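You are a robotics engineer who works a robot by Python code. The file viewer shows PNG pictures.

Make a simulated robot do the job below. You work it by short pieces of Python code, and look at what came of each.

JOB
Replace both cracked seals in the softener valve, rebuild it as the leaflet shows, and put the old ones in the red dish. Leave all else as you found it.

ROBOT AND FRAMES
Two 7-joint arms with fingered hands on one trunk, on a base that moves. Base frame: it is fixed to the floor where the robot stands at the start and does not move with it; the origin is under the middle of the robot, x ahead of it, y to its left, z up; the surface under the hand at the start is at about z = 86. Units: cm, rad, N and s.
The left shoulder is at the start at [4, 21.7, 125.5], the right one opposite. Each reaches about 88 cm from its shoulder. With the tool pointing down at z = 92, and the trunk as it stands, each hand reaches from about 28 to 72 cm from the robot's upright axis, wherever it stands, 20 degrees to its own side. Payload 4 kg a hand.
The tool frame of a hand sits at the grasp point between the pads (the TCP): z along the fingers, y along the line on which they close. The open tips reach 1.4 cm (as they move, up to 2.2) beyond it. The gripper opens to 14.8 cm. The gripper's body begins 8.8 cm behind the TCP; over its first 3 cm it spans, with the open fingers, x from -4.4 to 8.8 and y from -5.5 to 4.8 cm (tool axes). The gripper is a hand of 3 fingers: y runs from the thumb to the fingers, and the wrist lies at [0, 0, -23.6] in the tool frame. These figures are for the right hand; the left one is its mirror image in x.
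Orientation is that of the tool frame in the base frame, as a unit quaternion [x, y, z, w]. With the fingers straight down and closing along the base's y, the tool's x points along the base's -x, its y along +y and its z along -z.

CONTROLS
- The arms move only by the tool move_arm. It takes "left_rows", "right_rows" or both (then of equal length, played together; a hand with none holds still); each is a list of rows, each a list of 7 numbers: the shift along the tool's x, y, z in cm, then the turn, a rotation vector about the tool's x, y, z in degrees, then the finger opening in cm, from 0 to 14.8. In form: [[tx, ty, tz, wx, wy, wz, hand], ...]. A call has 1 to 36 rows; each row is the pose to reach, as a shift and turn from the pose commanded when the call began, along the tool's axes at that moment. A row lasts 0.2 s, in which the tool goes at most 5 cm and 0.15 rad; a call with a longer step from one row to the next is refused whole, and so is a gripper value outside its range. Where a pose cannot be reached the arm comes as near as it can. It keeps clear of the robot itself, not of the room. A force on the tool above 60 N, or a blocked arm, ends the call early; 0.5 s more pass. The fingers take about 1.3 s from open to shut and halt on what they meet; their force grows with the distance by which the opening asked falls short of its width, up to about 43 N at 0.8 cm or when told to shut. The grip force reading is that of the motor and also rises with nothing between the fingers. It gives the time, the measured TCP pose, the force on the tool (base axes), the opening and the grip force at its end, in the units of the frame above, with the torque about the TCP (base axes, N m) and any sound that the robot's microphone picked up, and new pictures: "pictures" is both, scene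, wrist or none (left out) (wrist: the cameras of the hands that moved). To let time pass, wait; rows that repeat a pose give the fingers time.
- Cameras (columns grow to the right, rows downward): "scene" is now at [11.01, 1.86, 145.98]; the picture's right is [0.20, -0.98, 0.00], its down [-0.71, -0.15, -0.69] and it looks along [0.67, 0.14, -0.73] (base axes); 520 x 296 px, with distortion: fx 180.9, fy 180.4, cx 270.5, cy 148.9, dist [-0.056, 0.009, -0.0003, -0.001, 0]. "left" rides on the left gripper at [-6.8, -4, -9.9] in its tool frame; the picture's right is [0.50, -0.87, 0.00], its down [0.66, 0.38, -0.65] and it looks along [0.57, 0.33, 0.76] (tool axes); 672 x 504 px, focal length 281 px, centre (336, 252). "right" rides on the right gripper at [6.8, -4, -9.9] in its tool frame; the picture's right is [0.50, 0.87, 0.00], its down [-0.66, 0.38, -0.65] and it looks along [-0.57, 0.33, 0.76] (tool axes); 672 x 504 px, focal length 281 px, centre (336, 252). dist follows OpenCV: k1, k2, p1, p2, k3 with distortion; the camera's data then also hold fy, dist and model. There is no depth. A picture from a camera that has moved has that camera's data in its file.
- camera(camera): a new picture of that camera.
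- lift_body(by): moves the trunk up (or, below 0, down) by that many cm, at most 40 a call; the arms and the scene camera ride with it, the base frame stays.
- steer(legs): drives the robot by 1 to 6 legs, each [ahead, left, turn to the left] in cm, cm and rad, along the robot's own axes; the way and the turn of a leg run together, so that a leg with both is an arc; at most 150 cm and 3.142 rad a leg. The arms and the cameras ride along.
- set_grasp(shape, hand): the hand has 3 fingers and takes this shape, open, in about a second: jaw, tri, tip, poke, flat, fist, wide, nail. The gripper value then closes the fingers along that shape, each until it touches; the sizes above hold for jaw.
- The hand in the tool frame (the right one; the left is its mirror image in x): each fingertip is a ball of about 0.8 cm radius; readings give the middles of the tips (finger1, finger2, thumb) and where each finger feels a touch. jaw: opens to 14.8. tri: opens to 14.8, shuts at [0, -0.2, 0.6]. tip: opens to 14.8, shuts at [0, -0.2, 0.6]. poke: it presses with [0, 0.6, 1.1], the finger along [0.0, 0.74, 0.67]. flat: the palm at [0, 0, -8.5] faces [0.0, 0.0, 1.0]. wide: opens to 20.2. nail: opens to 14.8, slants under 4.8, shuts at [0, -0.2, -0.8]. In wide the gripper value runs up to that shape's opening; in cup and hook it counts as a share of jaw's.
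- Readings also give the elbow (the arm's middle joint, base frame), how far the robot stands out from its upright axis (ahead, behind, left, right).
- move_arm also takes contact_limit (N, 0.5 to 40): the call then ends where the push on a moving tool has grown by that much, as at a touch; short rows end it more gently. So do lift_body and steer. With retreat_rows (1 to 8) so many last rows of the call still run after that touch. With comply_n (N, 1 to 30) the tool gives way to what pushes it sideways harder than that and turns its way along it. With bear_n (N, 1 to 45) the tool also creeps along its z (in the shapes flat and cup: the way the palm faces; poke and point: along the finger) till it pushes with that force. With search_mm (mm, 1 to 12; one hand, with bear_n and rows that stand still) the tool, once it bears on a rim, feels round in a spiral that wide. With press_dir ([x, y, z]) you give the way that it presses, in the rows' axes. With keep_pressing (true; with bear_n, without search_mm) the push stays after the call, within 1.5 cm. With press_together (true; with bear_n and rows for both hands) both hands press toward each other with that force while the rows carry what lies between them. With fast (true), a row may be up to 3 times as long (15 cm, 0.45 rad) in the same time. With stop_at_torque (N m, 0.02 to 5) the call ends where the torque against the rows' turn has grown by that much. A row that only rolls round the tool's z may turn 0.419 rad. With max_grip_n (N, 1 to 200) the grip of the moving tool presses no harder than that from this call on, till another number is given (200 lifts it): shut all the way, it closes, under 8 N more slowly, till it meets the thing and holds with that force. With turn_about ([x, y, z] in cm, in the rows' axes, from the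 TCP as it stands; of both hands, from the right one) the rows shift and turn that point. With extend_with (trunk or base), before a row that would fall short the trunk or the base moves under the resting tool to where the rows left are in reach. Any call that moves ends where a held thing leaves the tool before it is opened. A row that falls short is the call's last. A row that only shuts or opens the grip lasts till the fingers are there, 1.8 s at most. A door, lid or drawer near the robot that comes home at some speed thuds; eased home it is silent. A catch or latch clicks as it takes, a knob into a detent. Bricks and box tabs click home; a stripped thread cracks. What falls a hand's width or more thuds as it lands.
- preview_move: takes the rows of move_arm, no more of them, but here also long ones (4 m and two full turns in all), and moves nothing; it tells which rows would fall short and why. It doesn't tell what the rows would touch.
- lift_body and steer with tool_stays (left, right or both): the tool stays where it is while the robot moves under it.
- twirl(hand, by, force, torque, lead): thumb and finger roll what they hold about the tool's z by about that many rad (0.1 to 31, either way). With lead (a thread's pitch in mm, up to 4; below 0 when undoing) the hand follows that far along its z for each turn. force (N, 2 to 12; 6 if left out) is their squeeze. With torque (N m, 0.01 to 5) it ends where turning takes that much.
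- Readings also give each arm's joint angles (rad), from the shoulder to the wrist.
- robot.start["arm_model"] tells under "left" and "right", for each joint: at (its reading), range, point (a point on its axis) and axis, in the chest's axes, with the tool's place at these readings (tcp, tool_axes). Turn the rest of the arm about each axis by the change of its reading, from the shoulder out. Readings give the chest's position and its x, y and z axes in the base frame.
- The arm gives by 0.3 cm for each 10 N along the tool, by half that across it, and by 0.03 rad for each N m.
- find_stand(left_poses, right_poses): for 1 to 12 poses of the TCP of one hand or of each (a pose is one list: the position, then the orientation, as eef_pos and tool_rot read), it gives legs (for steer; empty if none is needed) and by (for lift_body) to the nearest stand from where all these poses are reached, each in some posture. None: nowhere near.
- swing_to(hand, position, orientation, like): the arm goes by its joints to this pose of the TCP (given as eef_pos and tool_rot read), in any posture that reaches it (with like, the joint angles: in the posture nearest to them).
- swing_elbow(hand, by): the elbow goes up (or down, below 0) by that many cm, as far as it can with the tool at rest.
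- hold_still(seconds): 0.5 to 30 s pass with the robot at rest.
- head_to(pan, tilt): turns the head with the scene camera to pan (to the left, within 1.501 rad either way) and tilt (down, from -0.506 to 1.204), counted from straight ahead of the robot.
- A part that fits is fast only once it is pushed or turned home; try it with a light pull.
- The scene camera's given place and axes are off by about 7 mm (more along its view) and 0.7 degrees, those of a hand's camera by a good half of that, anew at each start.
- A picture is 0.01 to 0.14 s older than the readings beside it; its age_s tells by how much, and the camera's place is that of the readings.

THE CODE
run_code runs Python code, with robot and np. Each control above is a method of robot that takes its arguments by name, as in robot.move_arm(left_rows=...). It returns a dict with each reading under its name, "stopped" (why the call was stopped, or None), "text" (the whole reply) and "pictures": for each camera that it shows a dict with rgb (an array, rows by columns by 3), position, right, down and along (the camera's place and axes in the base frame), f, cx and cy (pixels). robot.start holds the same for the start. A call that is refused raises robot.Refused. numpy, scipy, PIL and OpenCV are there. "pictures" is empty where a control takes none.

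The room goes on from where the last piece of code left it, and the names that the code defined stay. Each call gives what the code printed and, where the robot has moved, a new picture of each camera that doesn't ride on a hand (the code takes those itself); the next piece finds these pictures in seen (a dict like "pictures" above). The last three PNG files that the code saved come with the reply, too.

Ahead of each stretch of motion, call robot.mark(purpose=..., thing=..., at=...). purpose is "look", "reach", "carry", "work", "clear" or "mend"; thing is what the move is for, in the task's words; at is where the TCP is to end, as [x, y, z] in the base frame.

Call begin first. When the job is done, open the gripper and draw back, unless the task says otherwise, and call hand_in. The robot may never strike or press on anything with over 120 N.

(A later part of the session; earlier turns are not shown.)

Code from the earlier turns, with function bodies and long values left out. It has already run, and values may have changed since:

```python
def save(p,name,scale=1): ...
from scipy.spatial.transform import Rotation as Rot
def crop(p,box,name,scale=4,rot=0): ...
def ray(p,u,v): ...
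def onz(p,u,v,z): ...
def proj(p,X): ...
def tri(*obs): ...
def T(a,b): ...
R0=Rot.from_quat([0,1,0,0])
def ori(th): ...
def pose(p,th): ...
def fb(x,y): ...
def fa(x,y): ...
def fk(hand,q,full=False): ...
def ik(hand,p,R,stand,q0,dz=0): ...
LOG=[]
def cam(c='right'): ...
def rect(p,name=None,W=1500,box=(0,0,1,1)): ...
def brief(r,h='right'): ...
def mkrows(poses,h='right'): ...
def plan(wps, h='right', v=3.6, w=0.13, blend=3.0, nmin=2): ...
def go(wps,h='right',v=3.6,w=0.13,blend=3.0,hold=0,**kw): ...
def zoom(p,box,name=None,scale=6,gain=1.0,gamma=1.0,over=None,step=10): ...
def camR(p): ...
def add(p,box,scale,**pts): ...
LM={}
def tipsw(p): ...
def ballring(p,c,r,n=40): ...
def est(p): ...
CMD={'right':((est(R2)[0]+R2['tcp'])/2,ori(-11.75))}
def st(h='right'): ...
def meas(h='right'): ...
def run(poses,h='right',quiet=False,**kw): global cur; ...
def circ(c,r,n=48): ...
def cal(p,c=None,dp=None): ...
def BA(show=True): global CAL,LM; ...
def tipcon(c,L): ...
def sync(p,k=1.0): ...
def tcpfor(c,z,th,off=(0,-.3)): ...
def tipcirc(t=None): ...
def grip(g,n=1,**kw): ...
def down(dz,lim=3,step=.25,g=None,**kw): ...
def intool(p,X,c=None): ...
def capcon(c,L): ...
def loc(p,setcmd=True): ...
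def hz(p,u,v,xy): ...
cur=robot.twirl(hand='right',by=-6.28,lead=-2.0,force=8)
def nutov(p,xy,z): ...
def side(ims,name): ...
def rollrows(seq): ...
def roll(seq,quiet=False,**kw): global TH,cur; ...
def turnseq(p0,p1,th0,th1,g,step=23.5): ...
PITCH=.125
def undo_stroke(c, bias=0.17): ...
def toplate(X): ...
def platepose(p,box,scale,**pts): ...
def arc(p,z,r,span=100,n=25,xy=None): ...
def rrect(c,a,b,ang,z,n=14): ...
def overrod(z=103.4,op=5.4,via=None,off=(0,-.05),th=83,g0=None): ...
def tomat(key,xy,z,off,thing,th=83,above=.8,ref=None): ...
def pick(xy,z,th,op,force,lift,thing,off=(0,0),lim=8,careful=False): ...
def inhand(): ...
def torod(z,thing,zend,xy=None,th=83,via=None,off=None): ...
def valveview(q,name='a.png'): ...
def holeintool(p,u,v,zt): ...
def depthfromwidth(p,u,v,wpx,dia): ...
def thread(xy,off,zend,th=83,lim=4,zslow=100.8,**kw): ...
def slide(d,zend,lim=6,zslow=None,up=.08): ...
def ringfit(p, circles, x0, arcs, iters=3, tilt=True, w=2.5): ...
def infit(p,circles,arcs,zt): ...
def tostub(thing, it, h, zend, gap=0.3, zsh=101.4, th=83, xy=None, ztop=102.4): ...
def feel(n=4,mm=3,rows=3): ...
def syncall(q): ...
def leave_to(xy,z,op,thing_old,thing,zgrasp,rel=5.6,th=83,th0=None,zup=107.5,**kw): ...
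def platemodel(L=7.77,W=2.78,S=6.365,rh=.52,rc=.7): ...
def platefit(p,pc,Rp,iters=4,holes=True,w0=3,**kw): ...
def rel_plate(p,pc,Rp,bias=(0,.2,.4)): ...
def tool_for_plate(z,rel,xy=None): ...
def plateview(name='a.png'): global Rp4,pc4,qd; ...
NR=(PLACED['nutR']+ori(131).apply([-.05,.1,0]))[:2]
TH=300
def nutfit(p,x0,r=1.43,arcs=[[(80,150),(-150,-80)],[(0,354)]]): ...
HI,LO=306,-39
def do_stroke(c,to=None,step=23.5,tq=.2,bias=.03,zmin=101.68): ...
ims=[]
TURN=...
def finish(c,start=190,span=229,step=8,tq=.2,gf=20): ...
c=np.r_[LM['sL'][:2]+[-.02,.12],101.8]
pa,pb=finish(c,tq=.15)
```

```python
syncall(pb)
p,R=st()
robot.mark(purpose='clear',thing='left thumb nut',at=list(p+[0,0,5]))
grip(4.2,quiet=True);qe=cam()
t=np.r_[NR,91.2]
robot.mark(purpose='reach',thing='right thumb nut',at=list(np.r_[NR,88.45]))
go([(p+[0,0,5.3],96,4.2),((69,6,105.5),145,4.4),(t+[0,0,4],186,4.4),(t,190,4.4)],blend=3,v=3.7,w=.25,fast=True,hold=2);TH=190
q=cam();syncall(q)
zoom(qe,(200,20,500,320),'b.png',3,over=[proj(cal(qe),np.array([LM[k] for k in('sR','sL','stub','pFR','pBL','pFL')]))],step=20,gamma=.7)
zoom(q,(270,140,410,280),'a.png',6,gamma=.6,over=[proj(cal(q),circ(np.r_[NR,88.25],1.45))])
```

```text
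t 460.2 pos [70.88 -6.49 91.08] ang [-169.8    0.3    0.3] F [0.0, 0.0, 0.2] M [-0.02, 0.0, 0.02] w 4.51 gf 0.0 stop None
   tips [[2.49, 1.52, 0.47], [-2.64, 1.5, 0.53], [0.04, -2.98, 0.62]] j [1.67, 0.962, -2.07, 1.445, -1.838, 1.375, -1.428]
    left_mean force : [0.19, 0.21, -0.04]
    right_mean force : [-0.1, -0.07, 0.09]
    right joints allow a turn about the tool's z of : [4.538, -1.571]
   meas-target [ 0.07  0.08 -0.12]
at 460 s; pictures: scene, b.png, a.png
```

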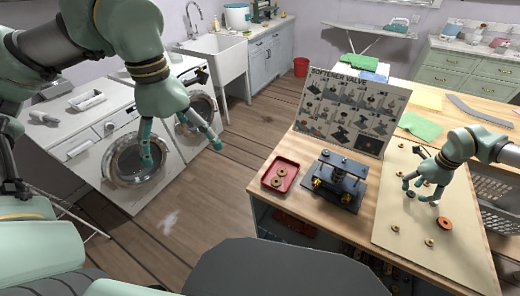

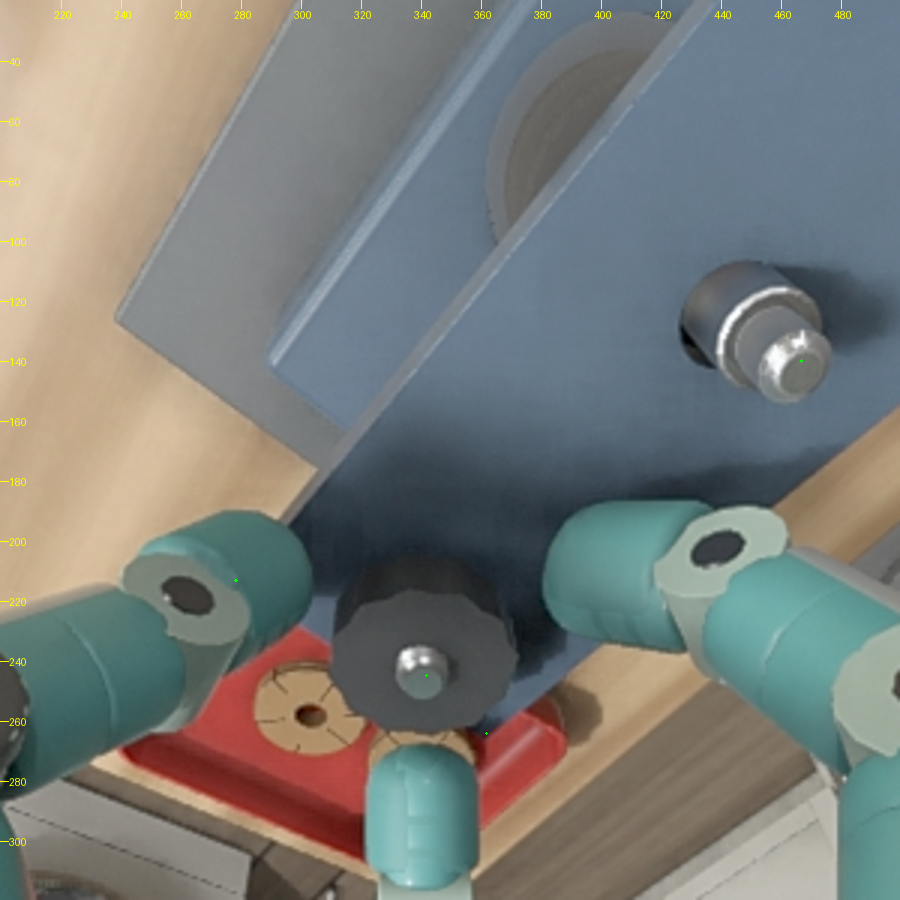

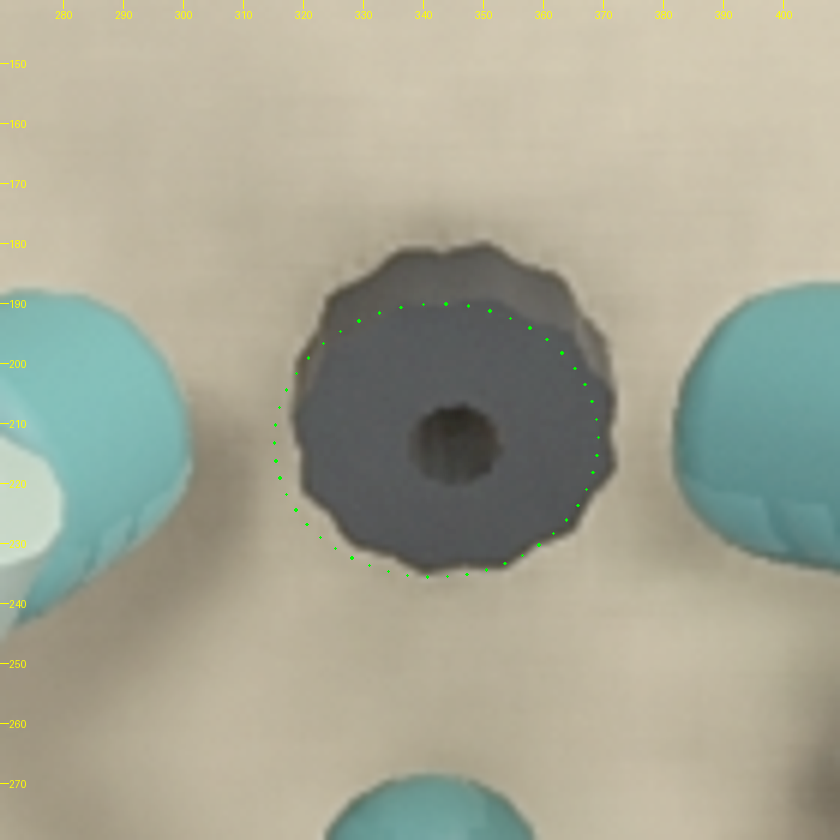

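```python
xy=onz(cal(q),270+455/6-.5,140+443/6-.5,88.25)[:2];print(xy,NR)
pa,_=pick(xy,88.5,190,4.2,14,0,'right thumb nut',off=(-.08,.06))
tc,Rt=cal(pa)['T'];x,uv=nutfit(pa,tc+Rt.apply([-.1,.15,0]),r=1.447);IT=Rt.inv().apply(x[:3]-tc)
zoom(pa,(290,190,400,290),'b.png',7,gamma=.6,over=[uv])
tcx=tipcirc()[0];it=np.array([tcx[0]-.08,tcx[1]+.1,.1])
p,R=st();TH=298
t=tcpfor(LM['sR'],104.1,TH,it[:2])
robot.mark(purpose='carry',thing='right thumb nut',at=list(np.r_[t[:2],102.1]))
go([(p+[0,0,6],198,0),((68,2,106),245,0),(np.r_[t[:2],106.4],294,0),(t,TH,0)],blend=5,v=3.4,w=.25,fast=True,quiet=True)
run([(t-[0,0,z],ori(TH),0) for z in(.2,.4,.55,.55)],contact_limit=3)
q=cam();sync(q)
zoom(q,(200,0,600,400),'a.png',3,over=[proj(cal(q),np.array([LM[k] for k in('sR','sL','stub','bFR','bFL','pFR','pBL','pFL','pBR','kBR','bBR')]))],step=20,gamma=.7)
```

```text
[70.97317974 -6.65229181] [70.81487905 -6.56545815]
t 462.6 pos [70.9  -6.76 88.52] ang [-1.699e+02 -2.000e-01 -1.000e-01] F [-0.9, -0.1, -0.2] M [0.0, 0.02, 0.02] w 2.51 gf 14.1 stop None
   tips [[1.65, 0.93, 0.55], [-1.83, 0.95, 0.52], [-0.02, -2.03, 0.61]] j [1.611, 0.953, -2.061, 1.426, -1.847, 1.314, -1.401]
    left_mean force : [0.26, 0.02, -0.08]
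    right_mean force : [-0.02, 0.0, 0.23]
    right_touch : [[1.21, 0.76, 0.42], [-1.35, 0.72, 0.46], [-0.11, -1.51, 0.49]]
    right joints allow a turn about the tool's z of : [4.538, -1.571]
   meas-target [-0.14 -0.18  0.02]
circ (array([-0.096, -0.036,  0.56 ]), 1.995)
ring [70.69 -6.77 88.32] tilt deg [-0. -0.] in tool [-0.24  0.11  0.14] rms 0.59 81 84
t 467.3 pos [ 62.11  14.07 103.62] ang [-62.2  -0.2  -0.3] F [0.5, -0.6, -0.5] M [-0.01, 0.03, 0.04] w 2.64 gf 9.9 stop None
   tips [[1.69, 0.9, 0.6], [-1.83, 0.95, 0.52], [0.03, -1.98, 0.52]] j [1.963, 0.648, -2.054, 1.833, -1.77, 1.511, -2.726]
    right_touch : [[1.18, 0.67, 0.61], [-1.4, 0.75, 0.47], [-0.09, -1.49, 0.52]]
    right joints allow a turn about the tool's z of : [6.283, -0.175]
   meas-target [-0.23  0.08  0.07]
at 467 s; pictures: scene, b.png, a.png
```

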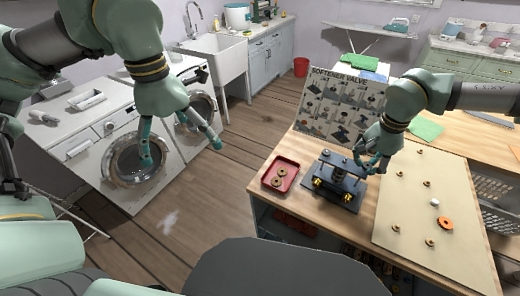

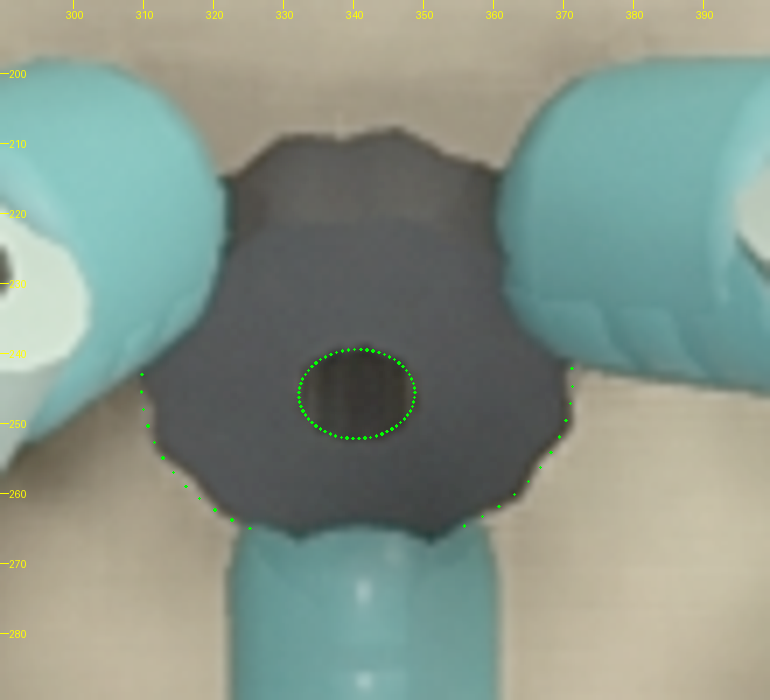

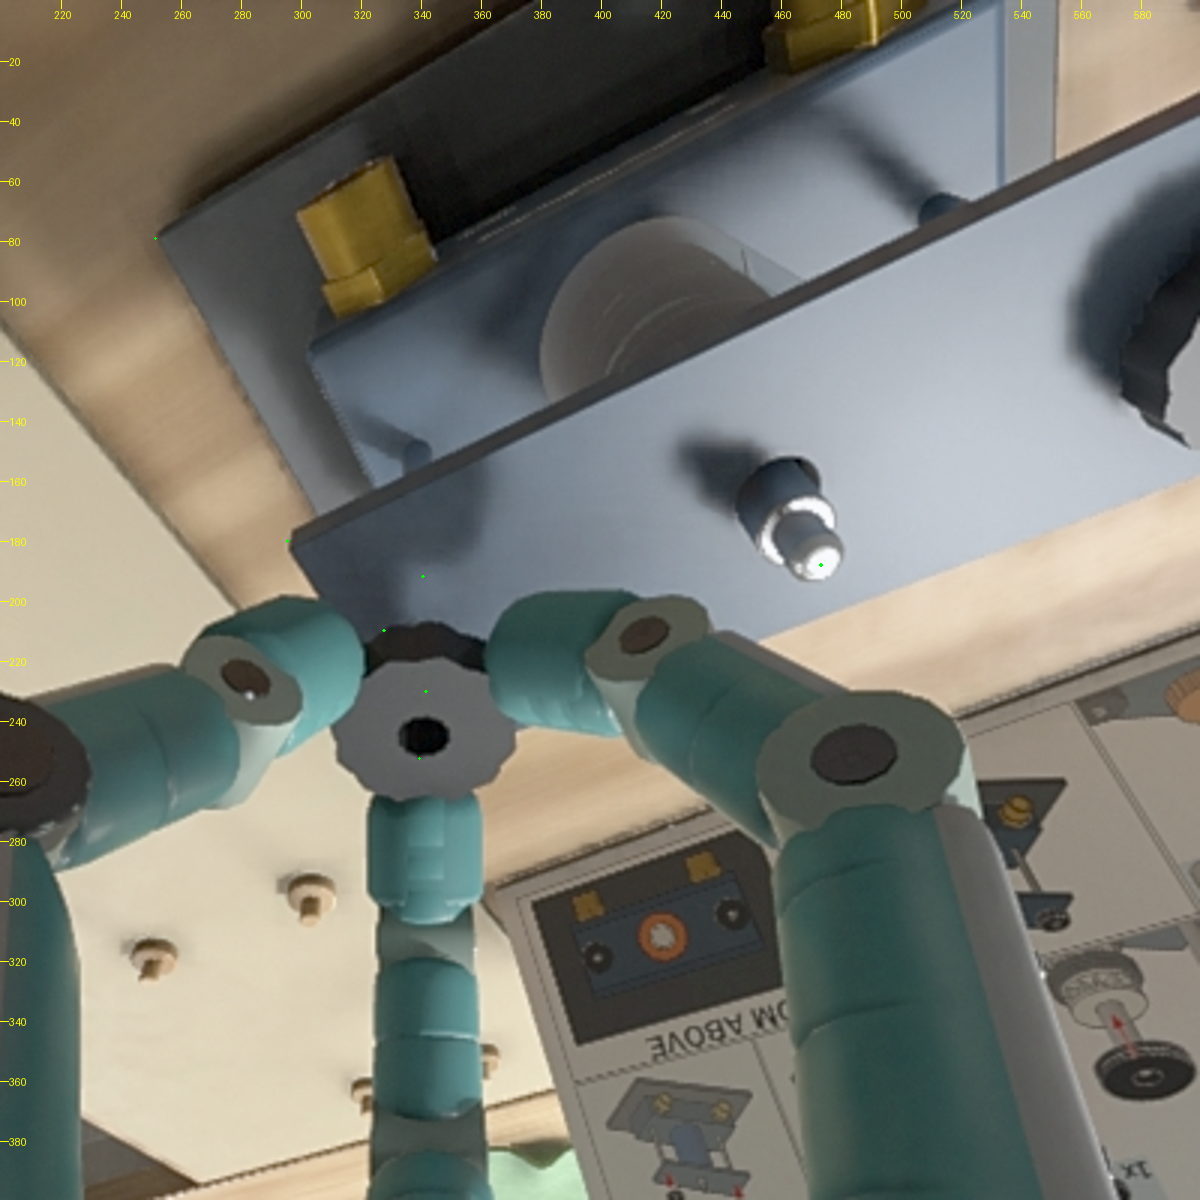

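```python
add(q,(200,0),3,bFR=(158,238),stub=(821,563),peg1=(310,919),peg2=(149,975))
loc(q)
tc,Rt=cal(q)['T'];x,uv=nutfit(q,tc+Rt.apply([-.2,.1,.1]),r=1.447);IT=Rt.inv().apply(x[:3]-tc)
d=LM['sR'][:2]-x[:2];print('need',d)
d=np.clip(d*.9,-.3,.3)
slide(d,101.6,up=-.05,lim=3.5,zslow=100)
q=cam();print(est(q)[0]);zoom(q,(290,190,400,290),'a.png',7,gamma=.6)
```

```text
loc [ 62.01  14.07 103.63] [-62.06  -0.32  -0.25] res [-0.1 -0.5 -0.3 -0.2 -0.3  0.2  1.1  1.3]
ring [ 62.11  13.99 103.59] tilt deg [-0. -0.] in tool [-0.12  0.05  0.03] rms 0.37 83 84
need [ 0.36473643 -0.1235965 ]
t 469.7 pos [ 62.52  13.92 102.01] ang [-62.2  -0.2  -0.4] F [-0.2, -1.5, 2.1] M [0.01, 0.04, 0.05] w 2.61 gf 13.6 stop stopped in row 10 (right hand): the force on the tool changed by as much as was asked; the commanded pose now lies on the row's line, as far along as the tool got
   tips [[1.58, 0.93, 0.45], [-1.76, 0.92, 0.53], [0.03, -1.98, 0.52]] j [1.932, 0.646, -2.061, 1.82, -1.785, 1.487, -2.721]
    right_touch : [[1.24, 0.55, 0.46], [-1.38, 0.61, 0.51], [-0.04, -1.48, 0.54]]
    right joints allow a turn about the tool's z of : [6.283, -0.175]
    stopped in row 10 (right hand) : the force on the tool changed by as much as was asked; the commanded pose now lies on the row's line, as far along as the tool got
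   meas-target [ 0.21 -0.04  0.41]
[ 62.41262129  13.94820251 101.93526247]
at 470 s; pictures: scene, a.png
```

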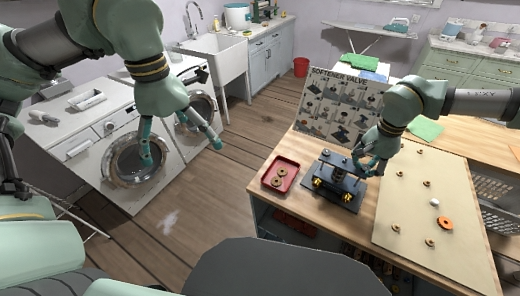

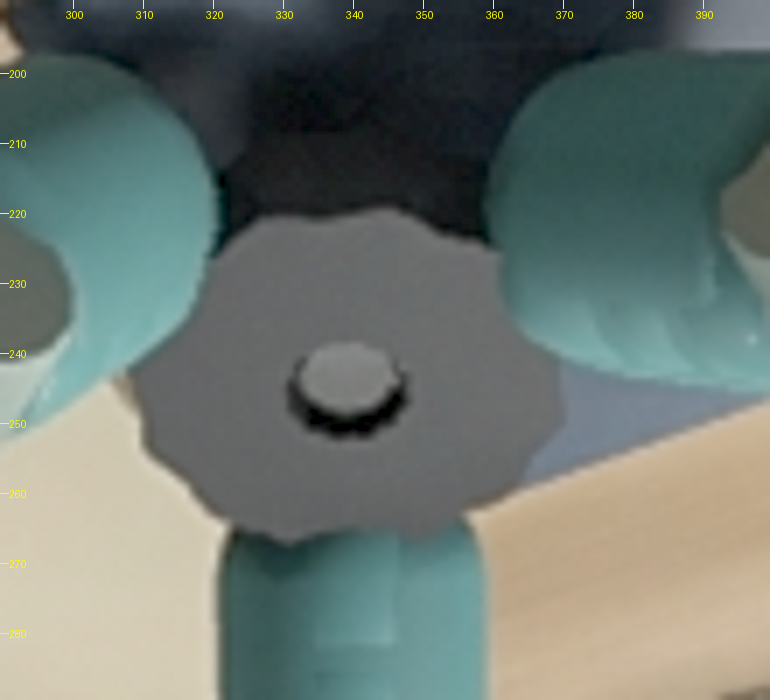

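```python
HI,LO=303,-44
sync(q,.7)
p,R=st();e=holeintool(q,290+348/7-.5,190+390/7-.5,.0)[:2];print(e)
cx=p+ori(TH).apply([e[0],e[1],0]);cx[:2]=(cx[:2]+LM['sR'][:2])/2;print(cx,LM['sR'])
seq=turnseq(cx,cx-[0,0,PITCH*(TH-LO)/360+.02],TH,LO,0);TURN=TH-LO
seq=[(c_-ori(th).apply([e[0],e[1],0]),th,g) for c_,th,g in seq]
robot.mark(purpose='work',thing='right thumb nut',at=list(np.r_[LM['sR'][:2],101.7]))
roll(seq,stop_at_torque=.2)
ims=[cam()]
c=np.r_[LM['sR'][:2]+[.05,.03],102.02]
for i in range(3):
    if cur['stopped']: break
    c,pa,pb=do_stroke(c,zmin=101.75);ims.append(pb);TURN+=HI-TH
print(TURN/360)
side([zoom(p,(300,200,385,280),None,4.5,gamma=.7) for p in ims],'a.png')
```

```text
[-0.138 -0.025]
[ 62.5004296   13.82950885 101.98384186] [ 62.47572836  13.86273038 101.83175122]
t 473.4 pos [ 62.48  13.85 101.96] ang [-44.   -0.2  -0.1] F [-0.2, -0.5, 1.0] M [-0.02, 0.02, 0.02] w 2.58 gf 9.7 stop None
   tips [[1.64, 0.87, 0.59], [-1.81, 1.01, 0.46], [-0.04, -2.01, 0.61]] j [1.513, 0.707, -1.433, 1.824, -2.297, 2.07, 3.018]
    right_touch : [[1.23, 0.59, 0.63], [-1.38, 0.53, 0.52], [-0.11, -1.54, 0.62]]
    right joints allow a turn about the tool's z of : [0.349, -6.109]
t 482.5 TH -44.0 [62.51, 13.95, 101.91] F [-4.0, -0.2, -0.3] M [0.0, 0.04, 0.03] w 2.63 (array([ 0.043, -0.084,  0.55 ]), 1.956) None None
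t 491.2 TH 33.4 [62.34, 13.78, 101.79] F [-4.0, -1.1, 0.0] M [0.01, 0.01, 0.23] w 2.52 (array([-0.056, -0.08 ,  0.53 ]), 1.95) None stopped in row 14 (right hand): the torque grew by the amount asked; the commanded pose is now the measured one
2.662681806615937
at 491 s; pictures: scene, a.png
```

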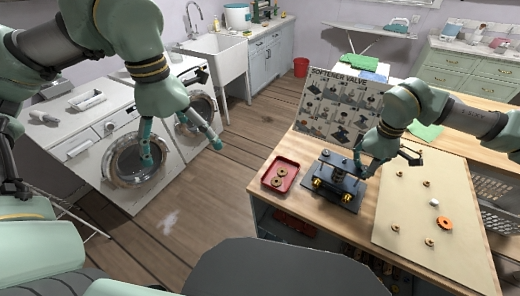

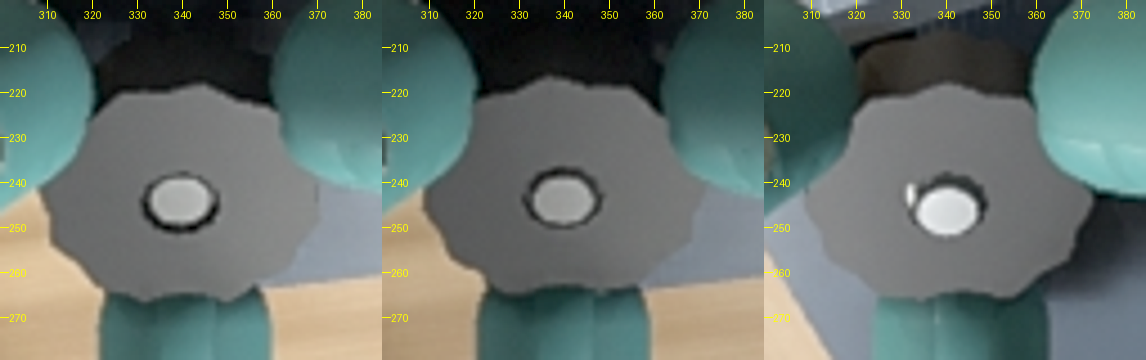

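```python
import io,contextlib
def quiet(f,*a,**k):
    with contextlib.redirect_stdout(io.StringIO()): return f(*a,**k)
def nutz(p,s):
    q=cal(p);S_=LM[s];best=None
    # stud top: search round the expected place
    x,uv1=quiet(ringfit,p,[(.3,0)],S_.copy(),[[(-174,180)]],tilt=False,w=3,iters=4)
    c1=proj(q,x[:3]);X=onz(q,*c1,101.82)
    for z0 in(101.55,101.75,101.95):
        y,uv2=quiet(ringfit,p,[(1.447,0)],np.r_[X[:2],z0],[[(-45,45),(85,150),(-150,-85)]],tilt=False,w=2.5,iters=3)
        c2=proj(q,y[:3]);Z=hz(p,*c2,X)
        e=abs(Z[2]-z0)
        if best is None or e<best[0]: best=(e,Z[2],uv2)
    return best[1],uv1,best[2]
sel=[]
for i,p in enumerate(LOG):
    if p.get('tcp') is None: continue
    for s in('sL','sR'):
        if np.linalg.norm(p['tcp'][:2]-LM[s][:2])<.6 and p['tcp'][2]<102.4:
            th=(Rot.from_quat(p['rot'])*R0.inv()).as_euler('zyx',degrees=True)[0]
            z,u1,u2=nutz(p,s);sel.append((i,s,z,u1,u2));print(i,s,round(th),'open' if p['tips'][0][0]>2 else 'shut',z)
print(len(LOG))
```

```text
15 sR 24 open 101.5
16 sR -156 open 101.71
17 sR -70 shut 101.67
18 sR -34 open 101.64
19 sR -70 shut 101.75
20 sR -42 open 101.78
21 sR -57 shut 101.86
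22 sR -42 open 101.85
23 sR -57 shut 101.62
28 sL -42 open 101.91
29 sL -48 shut 101.64
30 sL -40 open 101.62
31 sL -52 shut 101.77
32 sL -40 open 101.77
33 sL -52 shut 101.85
34 sL -40 open 101.85
35 sL -52 shut 101.97
36 sL -40 open 101.97
118 sL -60 shut 101.98
119 sL -40 shut 101.86
120 sL -54 open 101.87
121 sL -39 shut 101.78
122 sL -54 open 101.77
123 sL -39 shut 101.65
124 sL -54 open 101.65
125 sL -39 shut 101.53
126 sL -170 open 101.72
127 sL -39 shut 101.44
128 sL -170 open 101.97
129 sL 93 shut 101.47
130 sL 93 open 101.98
134 sR -62 shut 101.99
135 sR -44 shut 101.86
136 sR -57 open 101.87
137 sR -44 shut 101.76
138 sR -57 open 101.76
139 sR 33 shut 101.7
140
at 491 s; pictures: none, as the robot has not moved
```

```python
q=cam();syncall(q)
def hop(s,th,z,thing,purpose='mend',w=.25):
    global TH
    p,R=st();t=np.r_[LM[s][:2]+[.02,.05],z]
    robot.mark(purpose=purpose,thing=thing,at=list(t))
    grip(4.1,quiet=True)
    a=TH+(th-TH)*.12;b=TH+(th-TH)*.9
    go([(np.r_[p[:2],105.3],a,4.1),(np.r_[t[:2],105.3],b,4.1),(np.r_[t[:2],103.2],th,4.1)],blend=1.6,v=2.8,w=w,fast=abs(th-TH)>40,quiet=True,hold=1);TH=th
    q=cam();syncall(q)
    go([(t,th,3.8)],v=1.5,quiet=True);q=cam()
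    x=intool(q,LM[s]);print('at',cur['right_eef_pos'],'stud in tool',x.round(2),cur['right_ft_force'],cur.get('right_touch'))
    return q
q=hop('sL',22,101.72,'left thumb nut')
zoom(q,(270,160,420,300),'a.png',6,gamma=.7,over=[proj(cal(q),LM['sL'])])
```

```text
at [64.18, 26.59, 101.72] stud in tool [ 0.05  0.01 -0.2 ] [-0.1, 0.1, -0.8] None
at 496 s; pictures: scene, a.png
```

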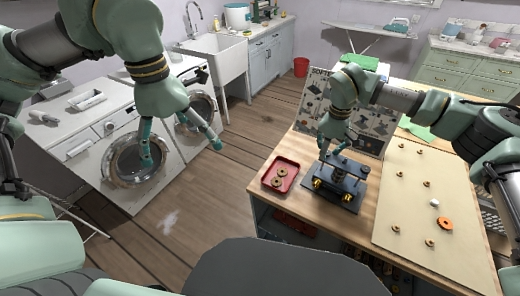

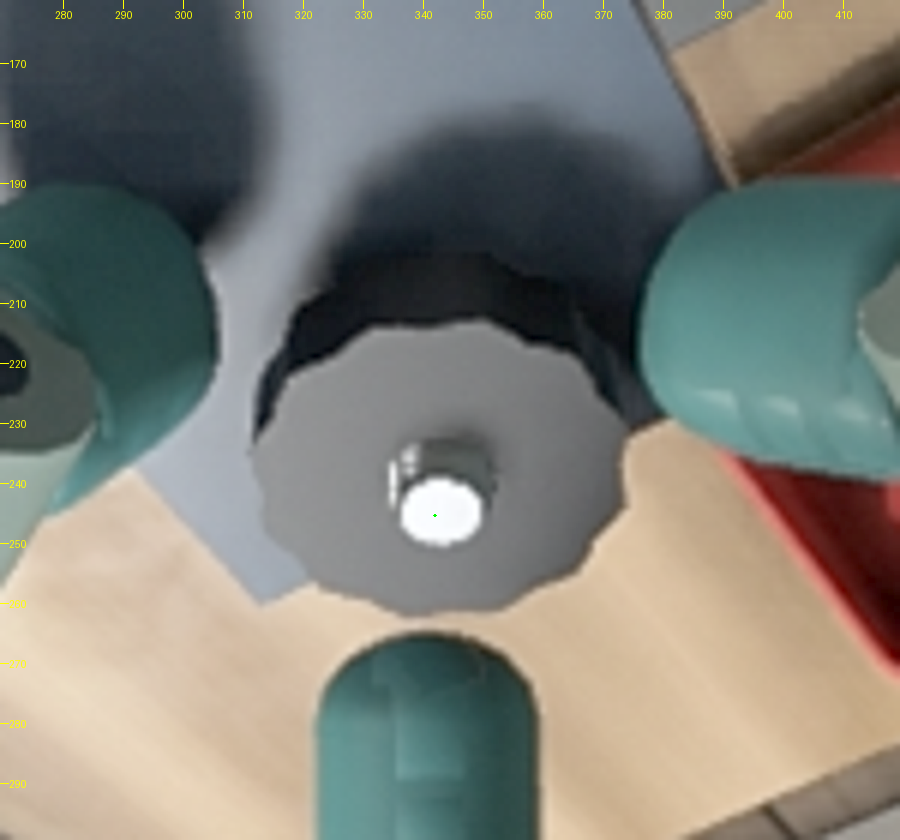

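```python
import inspect
print(st(), TH, CMD)
q=cam()
from PIL import Image
Image.fromarray(q['rgb']).save('now.png')
```

```text
(array([ 64.07440689,  26.5615805 , 101.72      ]), Rotation.from_matrix(array([[-9.27183855e-01, -3.74606593e-01, -1.49664702e-20],
                            [-3.74606593e-01,  9.27183855e-01, -2.90918710e-21],
                            [ 1.49664702e-20,  2.90918710e-21, -1.00000000e+00]]))) 22 {'right': (array([ 64.07440689,  26.5615805 , 101.72      ]), Rotation.from_matrix(array([[-9.27183855e-01, -3.74606593e-01, -1.49664702e-20],
                            [-3.74606593e-01,  9.27183855e-01, -2.90918710e-21],
                            [ 1.49664702e-20,  2.90918710e-21, -1.00000000e+00]])))}
at 496 s; pictures: now.png
```

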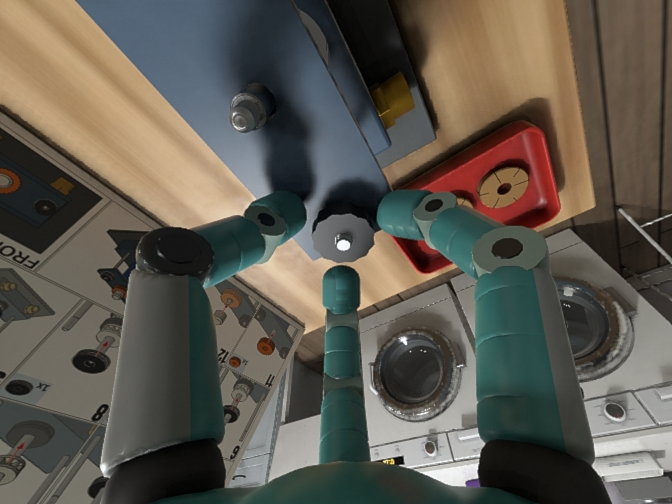

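```python
c=st()[0].copy()
robot.mark(purpose='mend',thing='left thumb nut',at=list(c+[0,0,.1]))
print('before',nutz(q,'sL')[0])
roll([(c,TH,0)],max_grip_n=20)
qa=cam()
roll(turnseq(c,c+[0,0,.1],TH,302,0))
qb=cam()
z,u1,u2=nutz(qb,'sL');print('after',z,TH)
side([Image.fromarray(qa['rgb']).crop((270,170,420,300)).resize((600,520),Image.LANCZOS),Image.fromarray(qb['rgb']).crop((270,170,420,300)).resize((600,520),Image.LANCZOS)],'s.png')
Image.fromarray(qb['rgb']).save('now.png')
```

```text
before 101.97
t 496.7 pos [ 64.17  26.55 101.67] ang [21.8 -0.1 -0.1] F [-0.2, -1.1, 0.4] M [-0.01, 0.02, -0.02] w 2.65 gf 13.5 stop None
   tips [[1.8, 1.09, 0.53], [-1.68, 0.85, 0.47], [-0.05, -1.97, 0.55]] j [1.6, 0.365, -1.59, 1.499, -2.159, 1.902, 1.979]
    left_mean force : [0.03, 0.16, -0.08]
    right_mean force : [-0.53, -0.58, 0.26]
    right_touch : [[1.4, 0.79, 0.49], [-1.05, 0.81, 0.49], [-0.06, -1.44, 0.44]]
    right joints allow a turn about the tool's z of : [1.396, -5.061]
t 499.9 pos [ 64.44  26.25 101.75] ang [-57.6  -0.1  -0.1] F [3.4, -6.7, -0.6] M [-0.01, 0.04, -0.04] w 2.45 gf 20.1 stop None
   tips [[1.92, 1.0, 0.59], [-1.18, 0.9, 0.42], [0.05, -1.98, 0.6]] j [1.843, 0.321, -1.988, 1.501, -1.724, 1.513, -2.798]
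    right_touch : [[1.6, 0.67, 0.58], [-0.75, 0.63, 0.4], [0.19, -1.54, 0.65]]
    right joints allow a turn about the tool's z of : [6.283, -0.175]
after 101.93 302.0
at 500 s; pictures: scene, s.png, now.png
```

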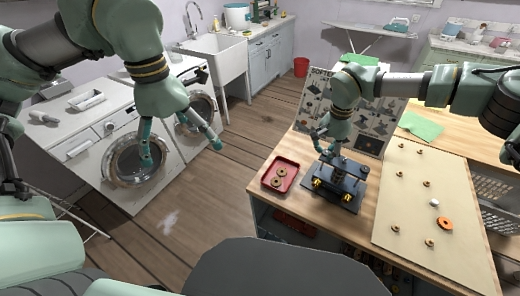

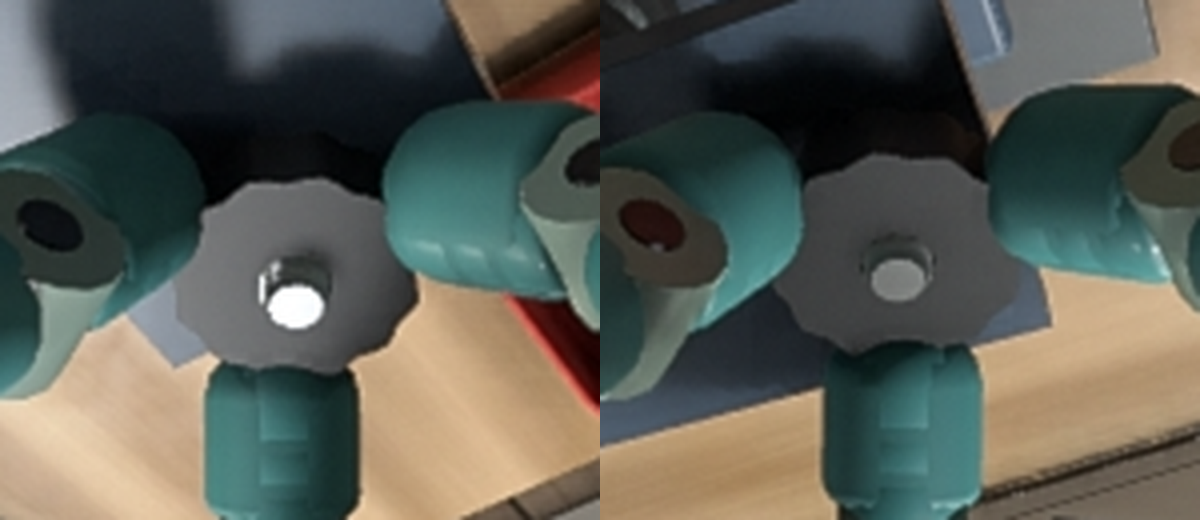

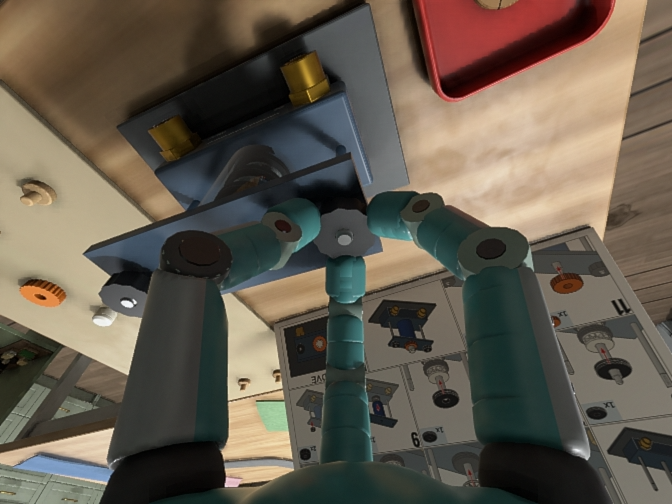

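```python
qq=cal(qb)
print(proj(qq,LM['sL']),proj(qq,LM['sR']), est(qb)[0], qb['tcp'])
zoom(qb,(300,195,390,275),'z1.png',10,gamma=.7,over=[u1,u2]) if False else zoom(qb,(300,195,390,275),'z1.png',10,gamma=.7)
```

```text
[340.90342052 238.14614703] [125.75734826 302.07331957] [ 64.34810711  26.3769019  101.78880508] [ 64.44  26.25 101.75]
at 500 s; pictures: z1.png
```

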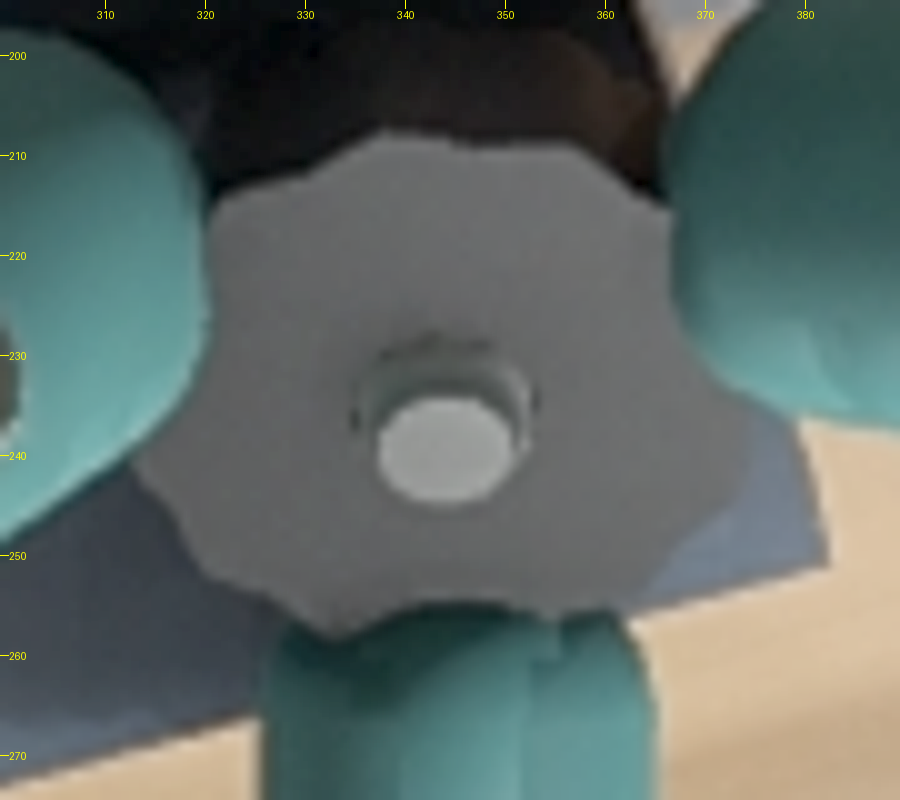

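```python
X=onz(qq,344.1,239.5,101.82);print(X)
cor=np.array([(338,207.5),(356.5,209.3),(321.3,215.3),(312.7,241),(320,251.7),(333,258.5),(355,256.5),(372.7,244.5)])
for z in (101.3,101.4,101.5,101.6,101.7):
    P=np.array([onz(qq,u,v,z) for u,v in cor]);print(z,np.linalg.norm(P[:,:2]-X[:2],axis=1).round(2))
x,uv1=ringfit(qb,[(.3,0)],X.copy(),[[(-174,180)]],tilt=False,w=2,iters=4)
for z0 in(101.45,101.55):
    y,uv2=ringfit(qb,[(1.447,0)],np.r_[X[:2],z0],[[(-45,45),(85,150),(-150,-85)]],tilt=False,w=2.5,iters=3)
    print(hz(qb,*proj(qq,y[:3]),X))
```

```text
[ 64.18202672  26.60931632 101.82      ]
101.3 [1.4  1.38 1.41 1.57 1.66 1.72 1.62 1.59]
101.4 [1.46 1.44 1.45 1.53 1.59 1.64 1.53 1.54]
101.5 [1.52 1.49 1.49 1.5  1.53 1.55 1.45 1.49]
101.6 [1.58 1.55 1.54 1.48 1.47 1.46 1.36 1.45]
101.7 [1.65 1.61 1.59 1.46 1.41 1.38 1.28 1.4 ]
ring [ 64.06  26.66 101.99] tilt deg [ 0. -0.] in tool [ 0.39 -0.09 -0.2 ] rms 0.11 60 60
ring [ 64.12  26.63 101.6 ] tilt deg [ 0. -0.] in tool [ 0.34 -0.06  0.19] rms 0.56 35 38
[ 64.18  26.6  101.52]
ring [ 64.12  26.63 101.6 ] tilt deg [ 0. -0.] in tool [ 0.34 -0.06  0.18] rms 0.55 35 38
[ 64.18  26.6  101.52]
at 500 s; pictures: none, as the robot has not moved
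```

```python
q=hop('sR',303,101.85,'right thumb nut')
print(nutz(q,'sR')[0])
zoom(q,(280,180,410,290),'z1.png',7,gamma=.7)
Image.fromarray(q['rgb']).save('now.png')
```

```text
at [62.58, 13.91, 101.93] stud in tool [-0.09 -0.1  -0.05] [0.5, 1.1, 0.0] None
101.67
at 506 s; pictures: scene, z1.png, now.png
```

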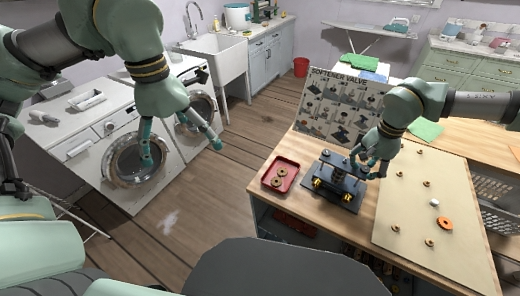

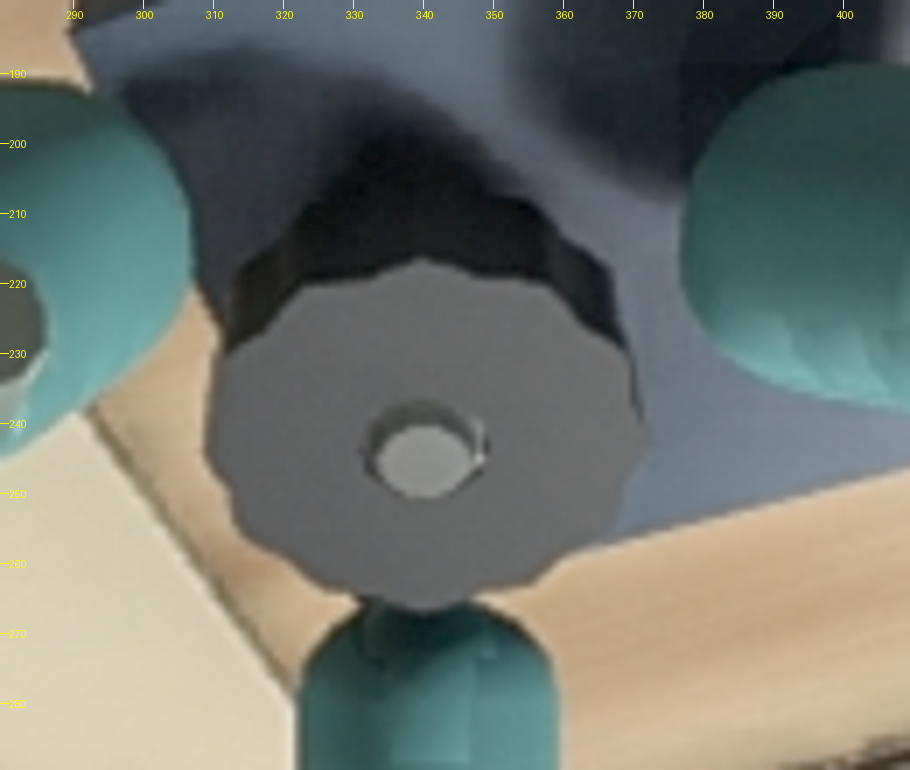

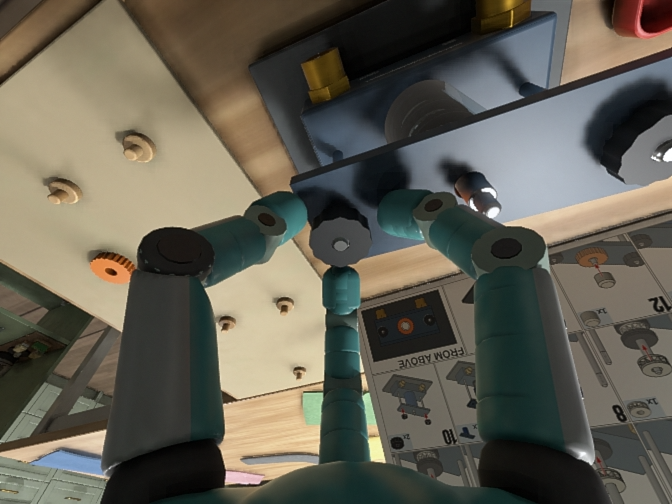

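```python
c=st()[0].copy();print(c,TH)
robot.mark(purpose='work',thing='right thumb nut',at=list(c-[0,0,.15]))
c2=c-[0,0,.15]
roll([(c,TH,0)]+turnseq(c,c2,TH,LO,0),stop_at_torque=.2,max_grip_n=20)
qb=cam();print(TH,nutz(qb,'sR')[0],tipcirc())
zoom(qb,(280,180,410,290),'z1.png',7,gamma=.7)
```

```text
[ 62.49572836  13.91273038 101.85      ] 303
t 510.7 pos [ 62.58  13.78 101.68] ang [-43.8  -0.1  -0. ] F [1.8, -0.2, 0.6] M [-0.05, 0.02, 0.0] w 2.61 gf 19.4 stop None
   tips [[1.71, 1.05, 0.59], [-1.52, 0.85, 0.49], [-0.04, -2.03, 0.43]] j [1.475, 0.707, -1.393, 1.826, -2.339, 2.1, 2.995]
    right_touch : [[1.41, 0.67, 0.51], [-1.1, 0.66, 0.56], [0.15, -1.61, 0.46]]
    right joints allow a turn about the tool's z of : [0.349, -6.109]
-44.0 101.54 (array([ 0.16 , -0.107,  0.503]), 1.934)
at 511 s; pictures: scene, z1.png
```

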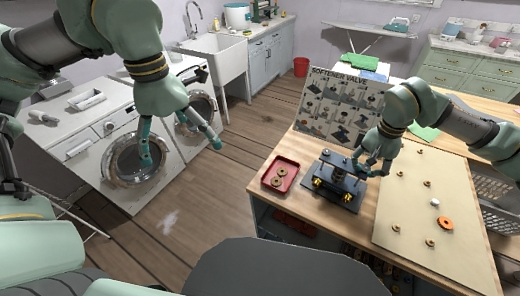

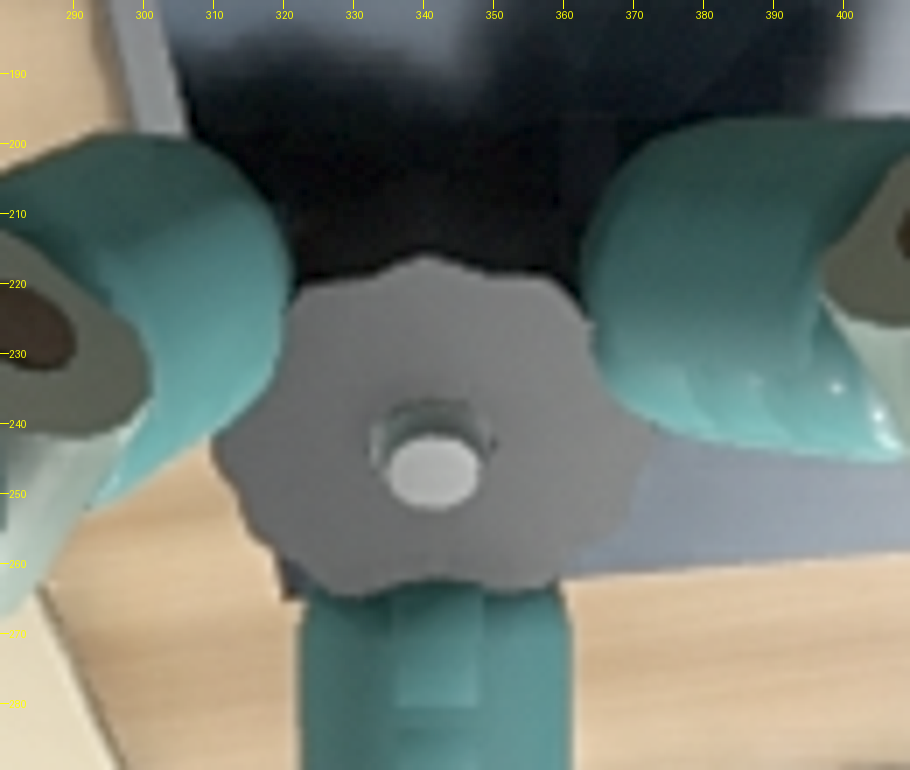

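```python
c=st()[0].copy()
pa,pb=finish(c,start=185,span=229,tq=.15)
print(TH,cur['right_moment'],nutz(pb,'sR')[0],cur.get('heard'))
zoom(pb,(280,180,410,290),'z1.png',7,gamma=.7)
Image.fromarray(pb['rgb']).save('now.png')
```

```text
t 522.0 pos [ 62.45  13.82 101.77] ang [-43.5  -0.   -0.3] F [-4.0, -0.7, -0.3] M [-0.02, 0.02, 0.13] w 2.57 gf 20.0 stop None
   tips [[1.73, 0.93, 0.48], [-1.7, 1.12, 0.51], [-0.06, -1.81, 0.62]] j [1.475, 0.709, -1.405, 1.826, -2.332, 2.086, 2.998]
    right_touch : [[1.37, 0.8, 0.43], [-1.2, 0.87, 0.53], [-0.02, -1.33, 0.48]]
    right joints allow a turn about the tool's z of : [0.349, -6.109]
turned 229.0
-44.0 [-0.02, 0.02, 0.13] 101.91 None
at 522 s; pictures: scene, z1.png, now.png
```

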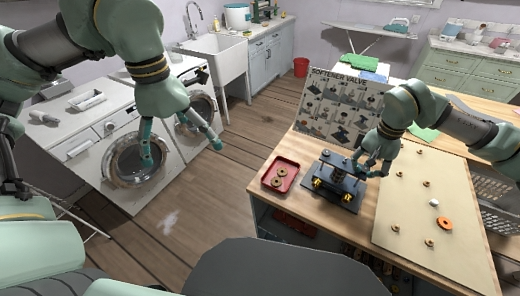

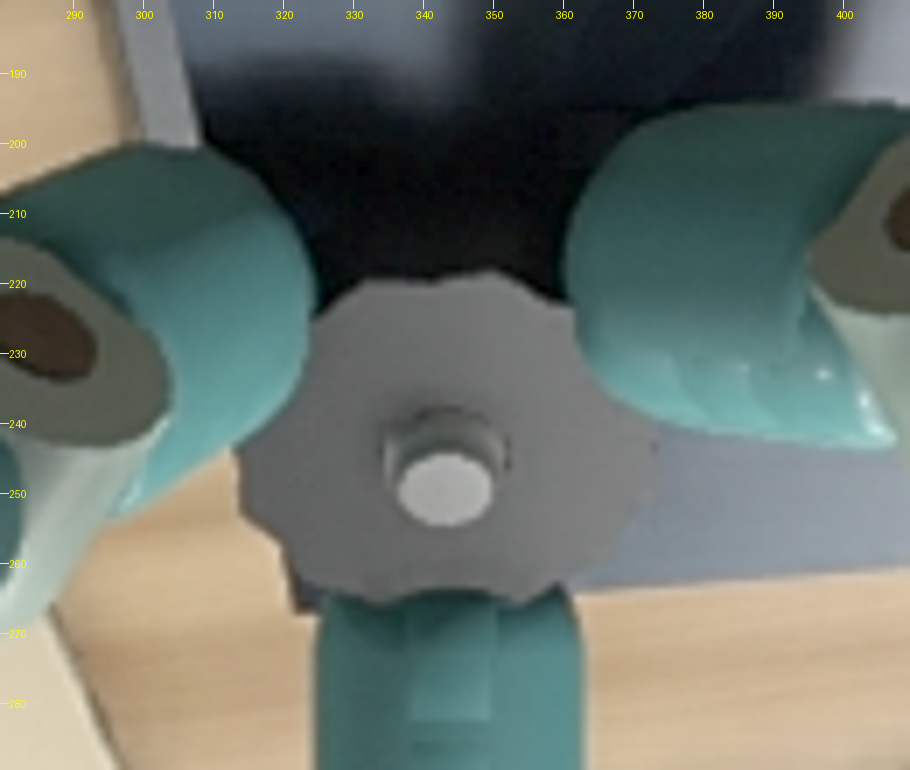

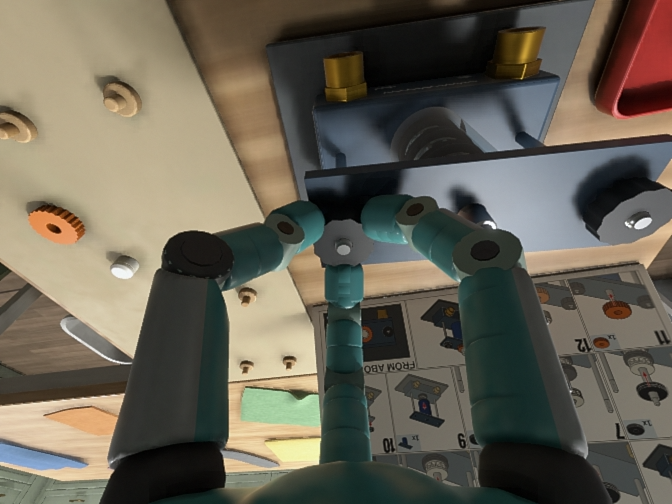

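```python
def nutz2(p,u,v):
    qq=cal(p);X=onz(qq,u,v,101.82)
    x,uv1=quiet(ringfit,p,[(.3,0)],X.copy(),[[(-174,180)]],tilt=False,w=2,iters=4)
    X=onz(qq,*proj(qq,x[:3]),101.82);out=[]
    for z0 in(101.42,101.52):
        y,uv2=quiet(ringfit,p,[(1.447,0)],np.r_[X[:2],z0],[[(-45,45),(85,150),(-150,-85)]],tilt=False,w=2.5,iters=3)
        out.append(hz(p,*proj(qq,y[:3]),X)[2])
    return out,X,uv1,uv2
o,X,u1,u2=nutz2(pb,343.1,249.6);print(o,X)
qq=cal(pb)
cor=np.array([(332,219.3),(349.6,218.3),(313.7,253),(333,266),(355,266),(373,250)])
for z in (101.3,101.4,101.45,101.5,101.6):
    P=np.array([onz(qq,u,v,z) for u,v in cor]);print(z,np.linalg.norm(P[:,:2]-X[:2],axis=1).round(2))
zoom(pb,(280,180,410,290),'z1.png',7,gamma=.7,over=[u1,u2])
zoom(pb,(560,150,672,270),'z2.png',8,gamma=.6)
```

```text
[np.float64(101.46), np.float64(101.46)] [ 62.53477183  13.73976917 101.82      ]
101.3 [1.42 1.41 1.57 1.63 1.68 1.54]
101.4 [1.49 1.47 1.53 1.53 1.59 1.5 ]
101.45 [1.52 1.5  1.51 1.49 1.54 1.48]
101.5 [1.55 1.54 1.49 1.44 1.5  1.47]
101.6 [1.61 1.6  1.45 1.35 1.41 1.43]
at 522 s; pictures: z1.png, z2.png
```

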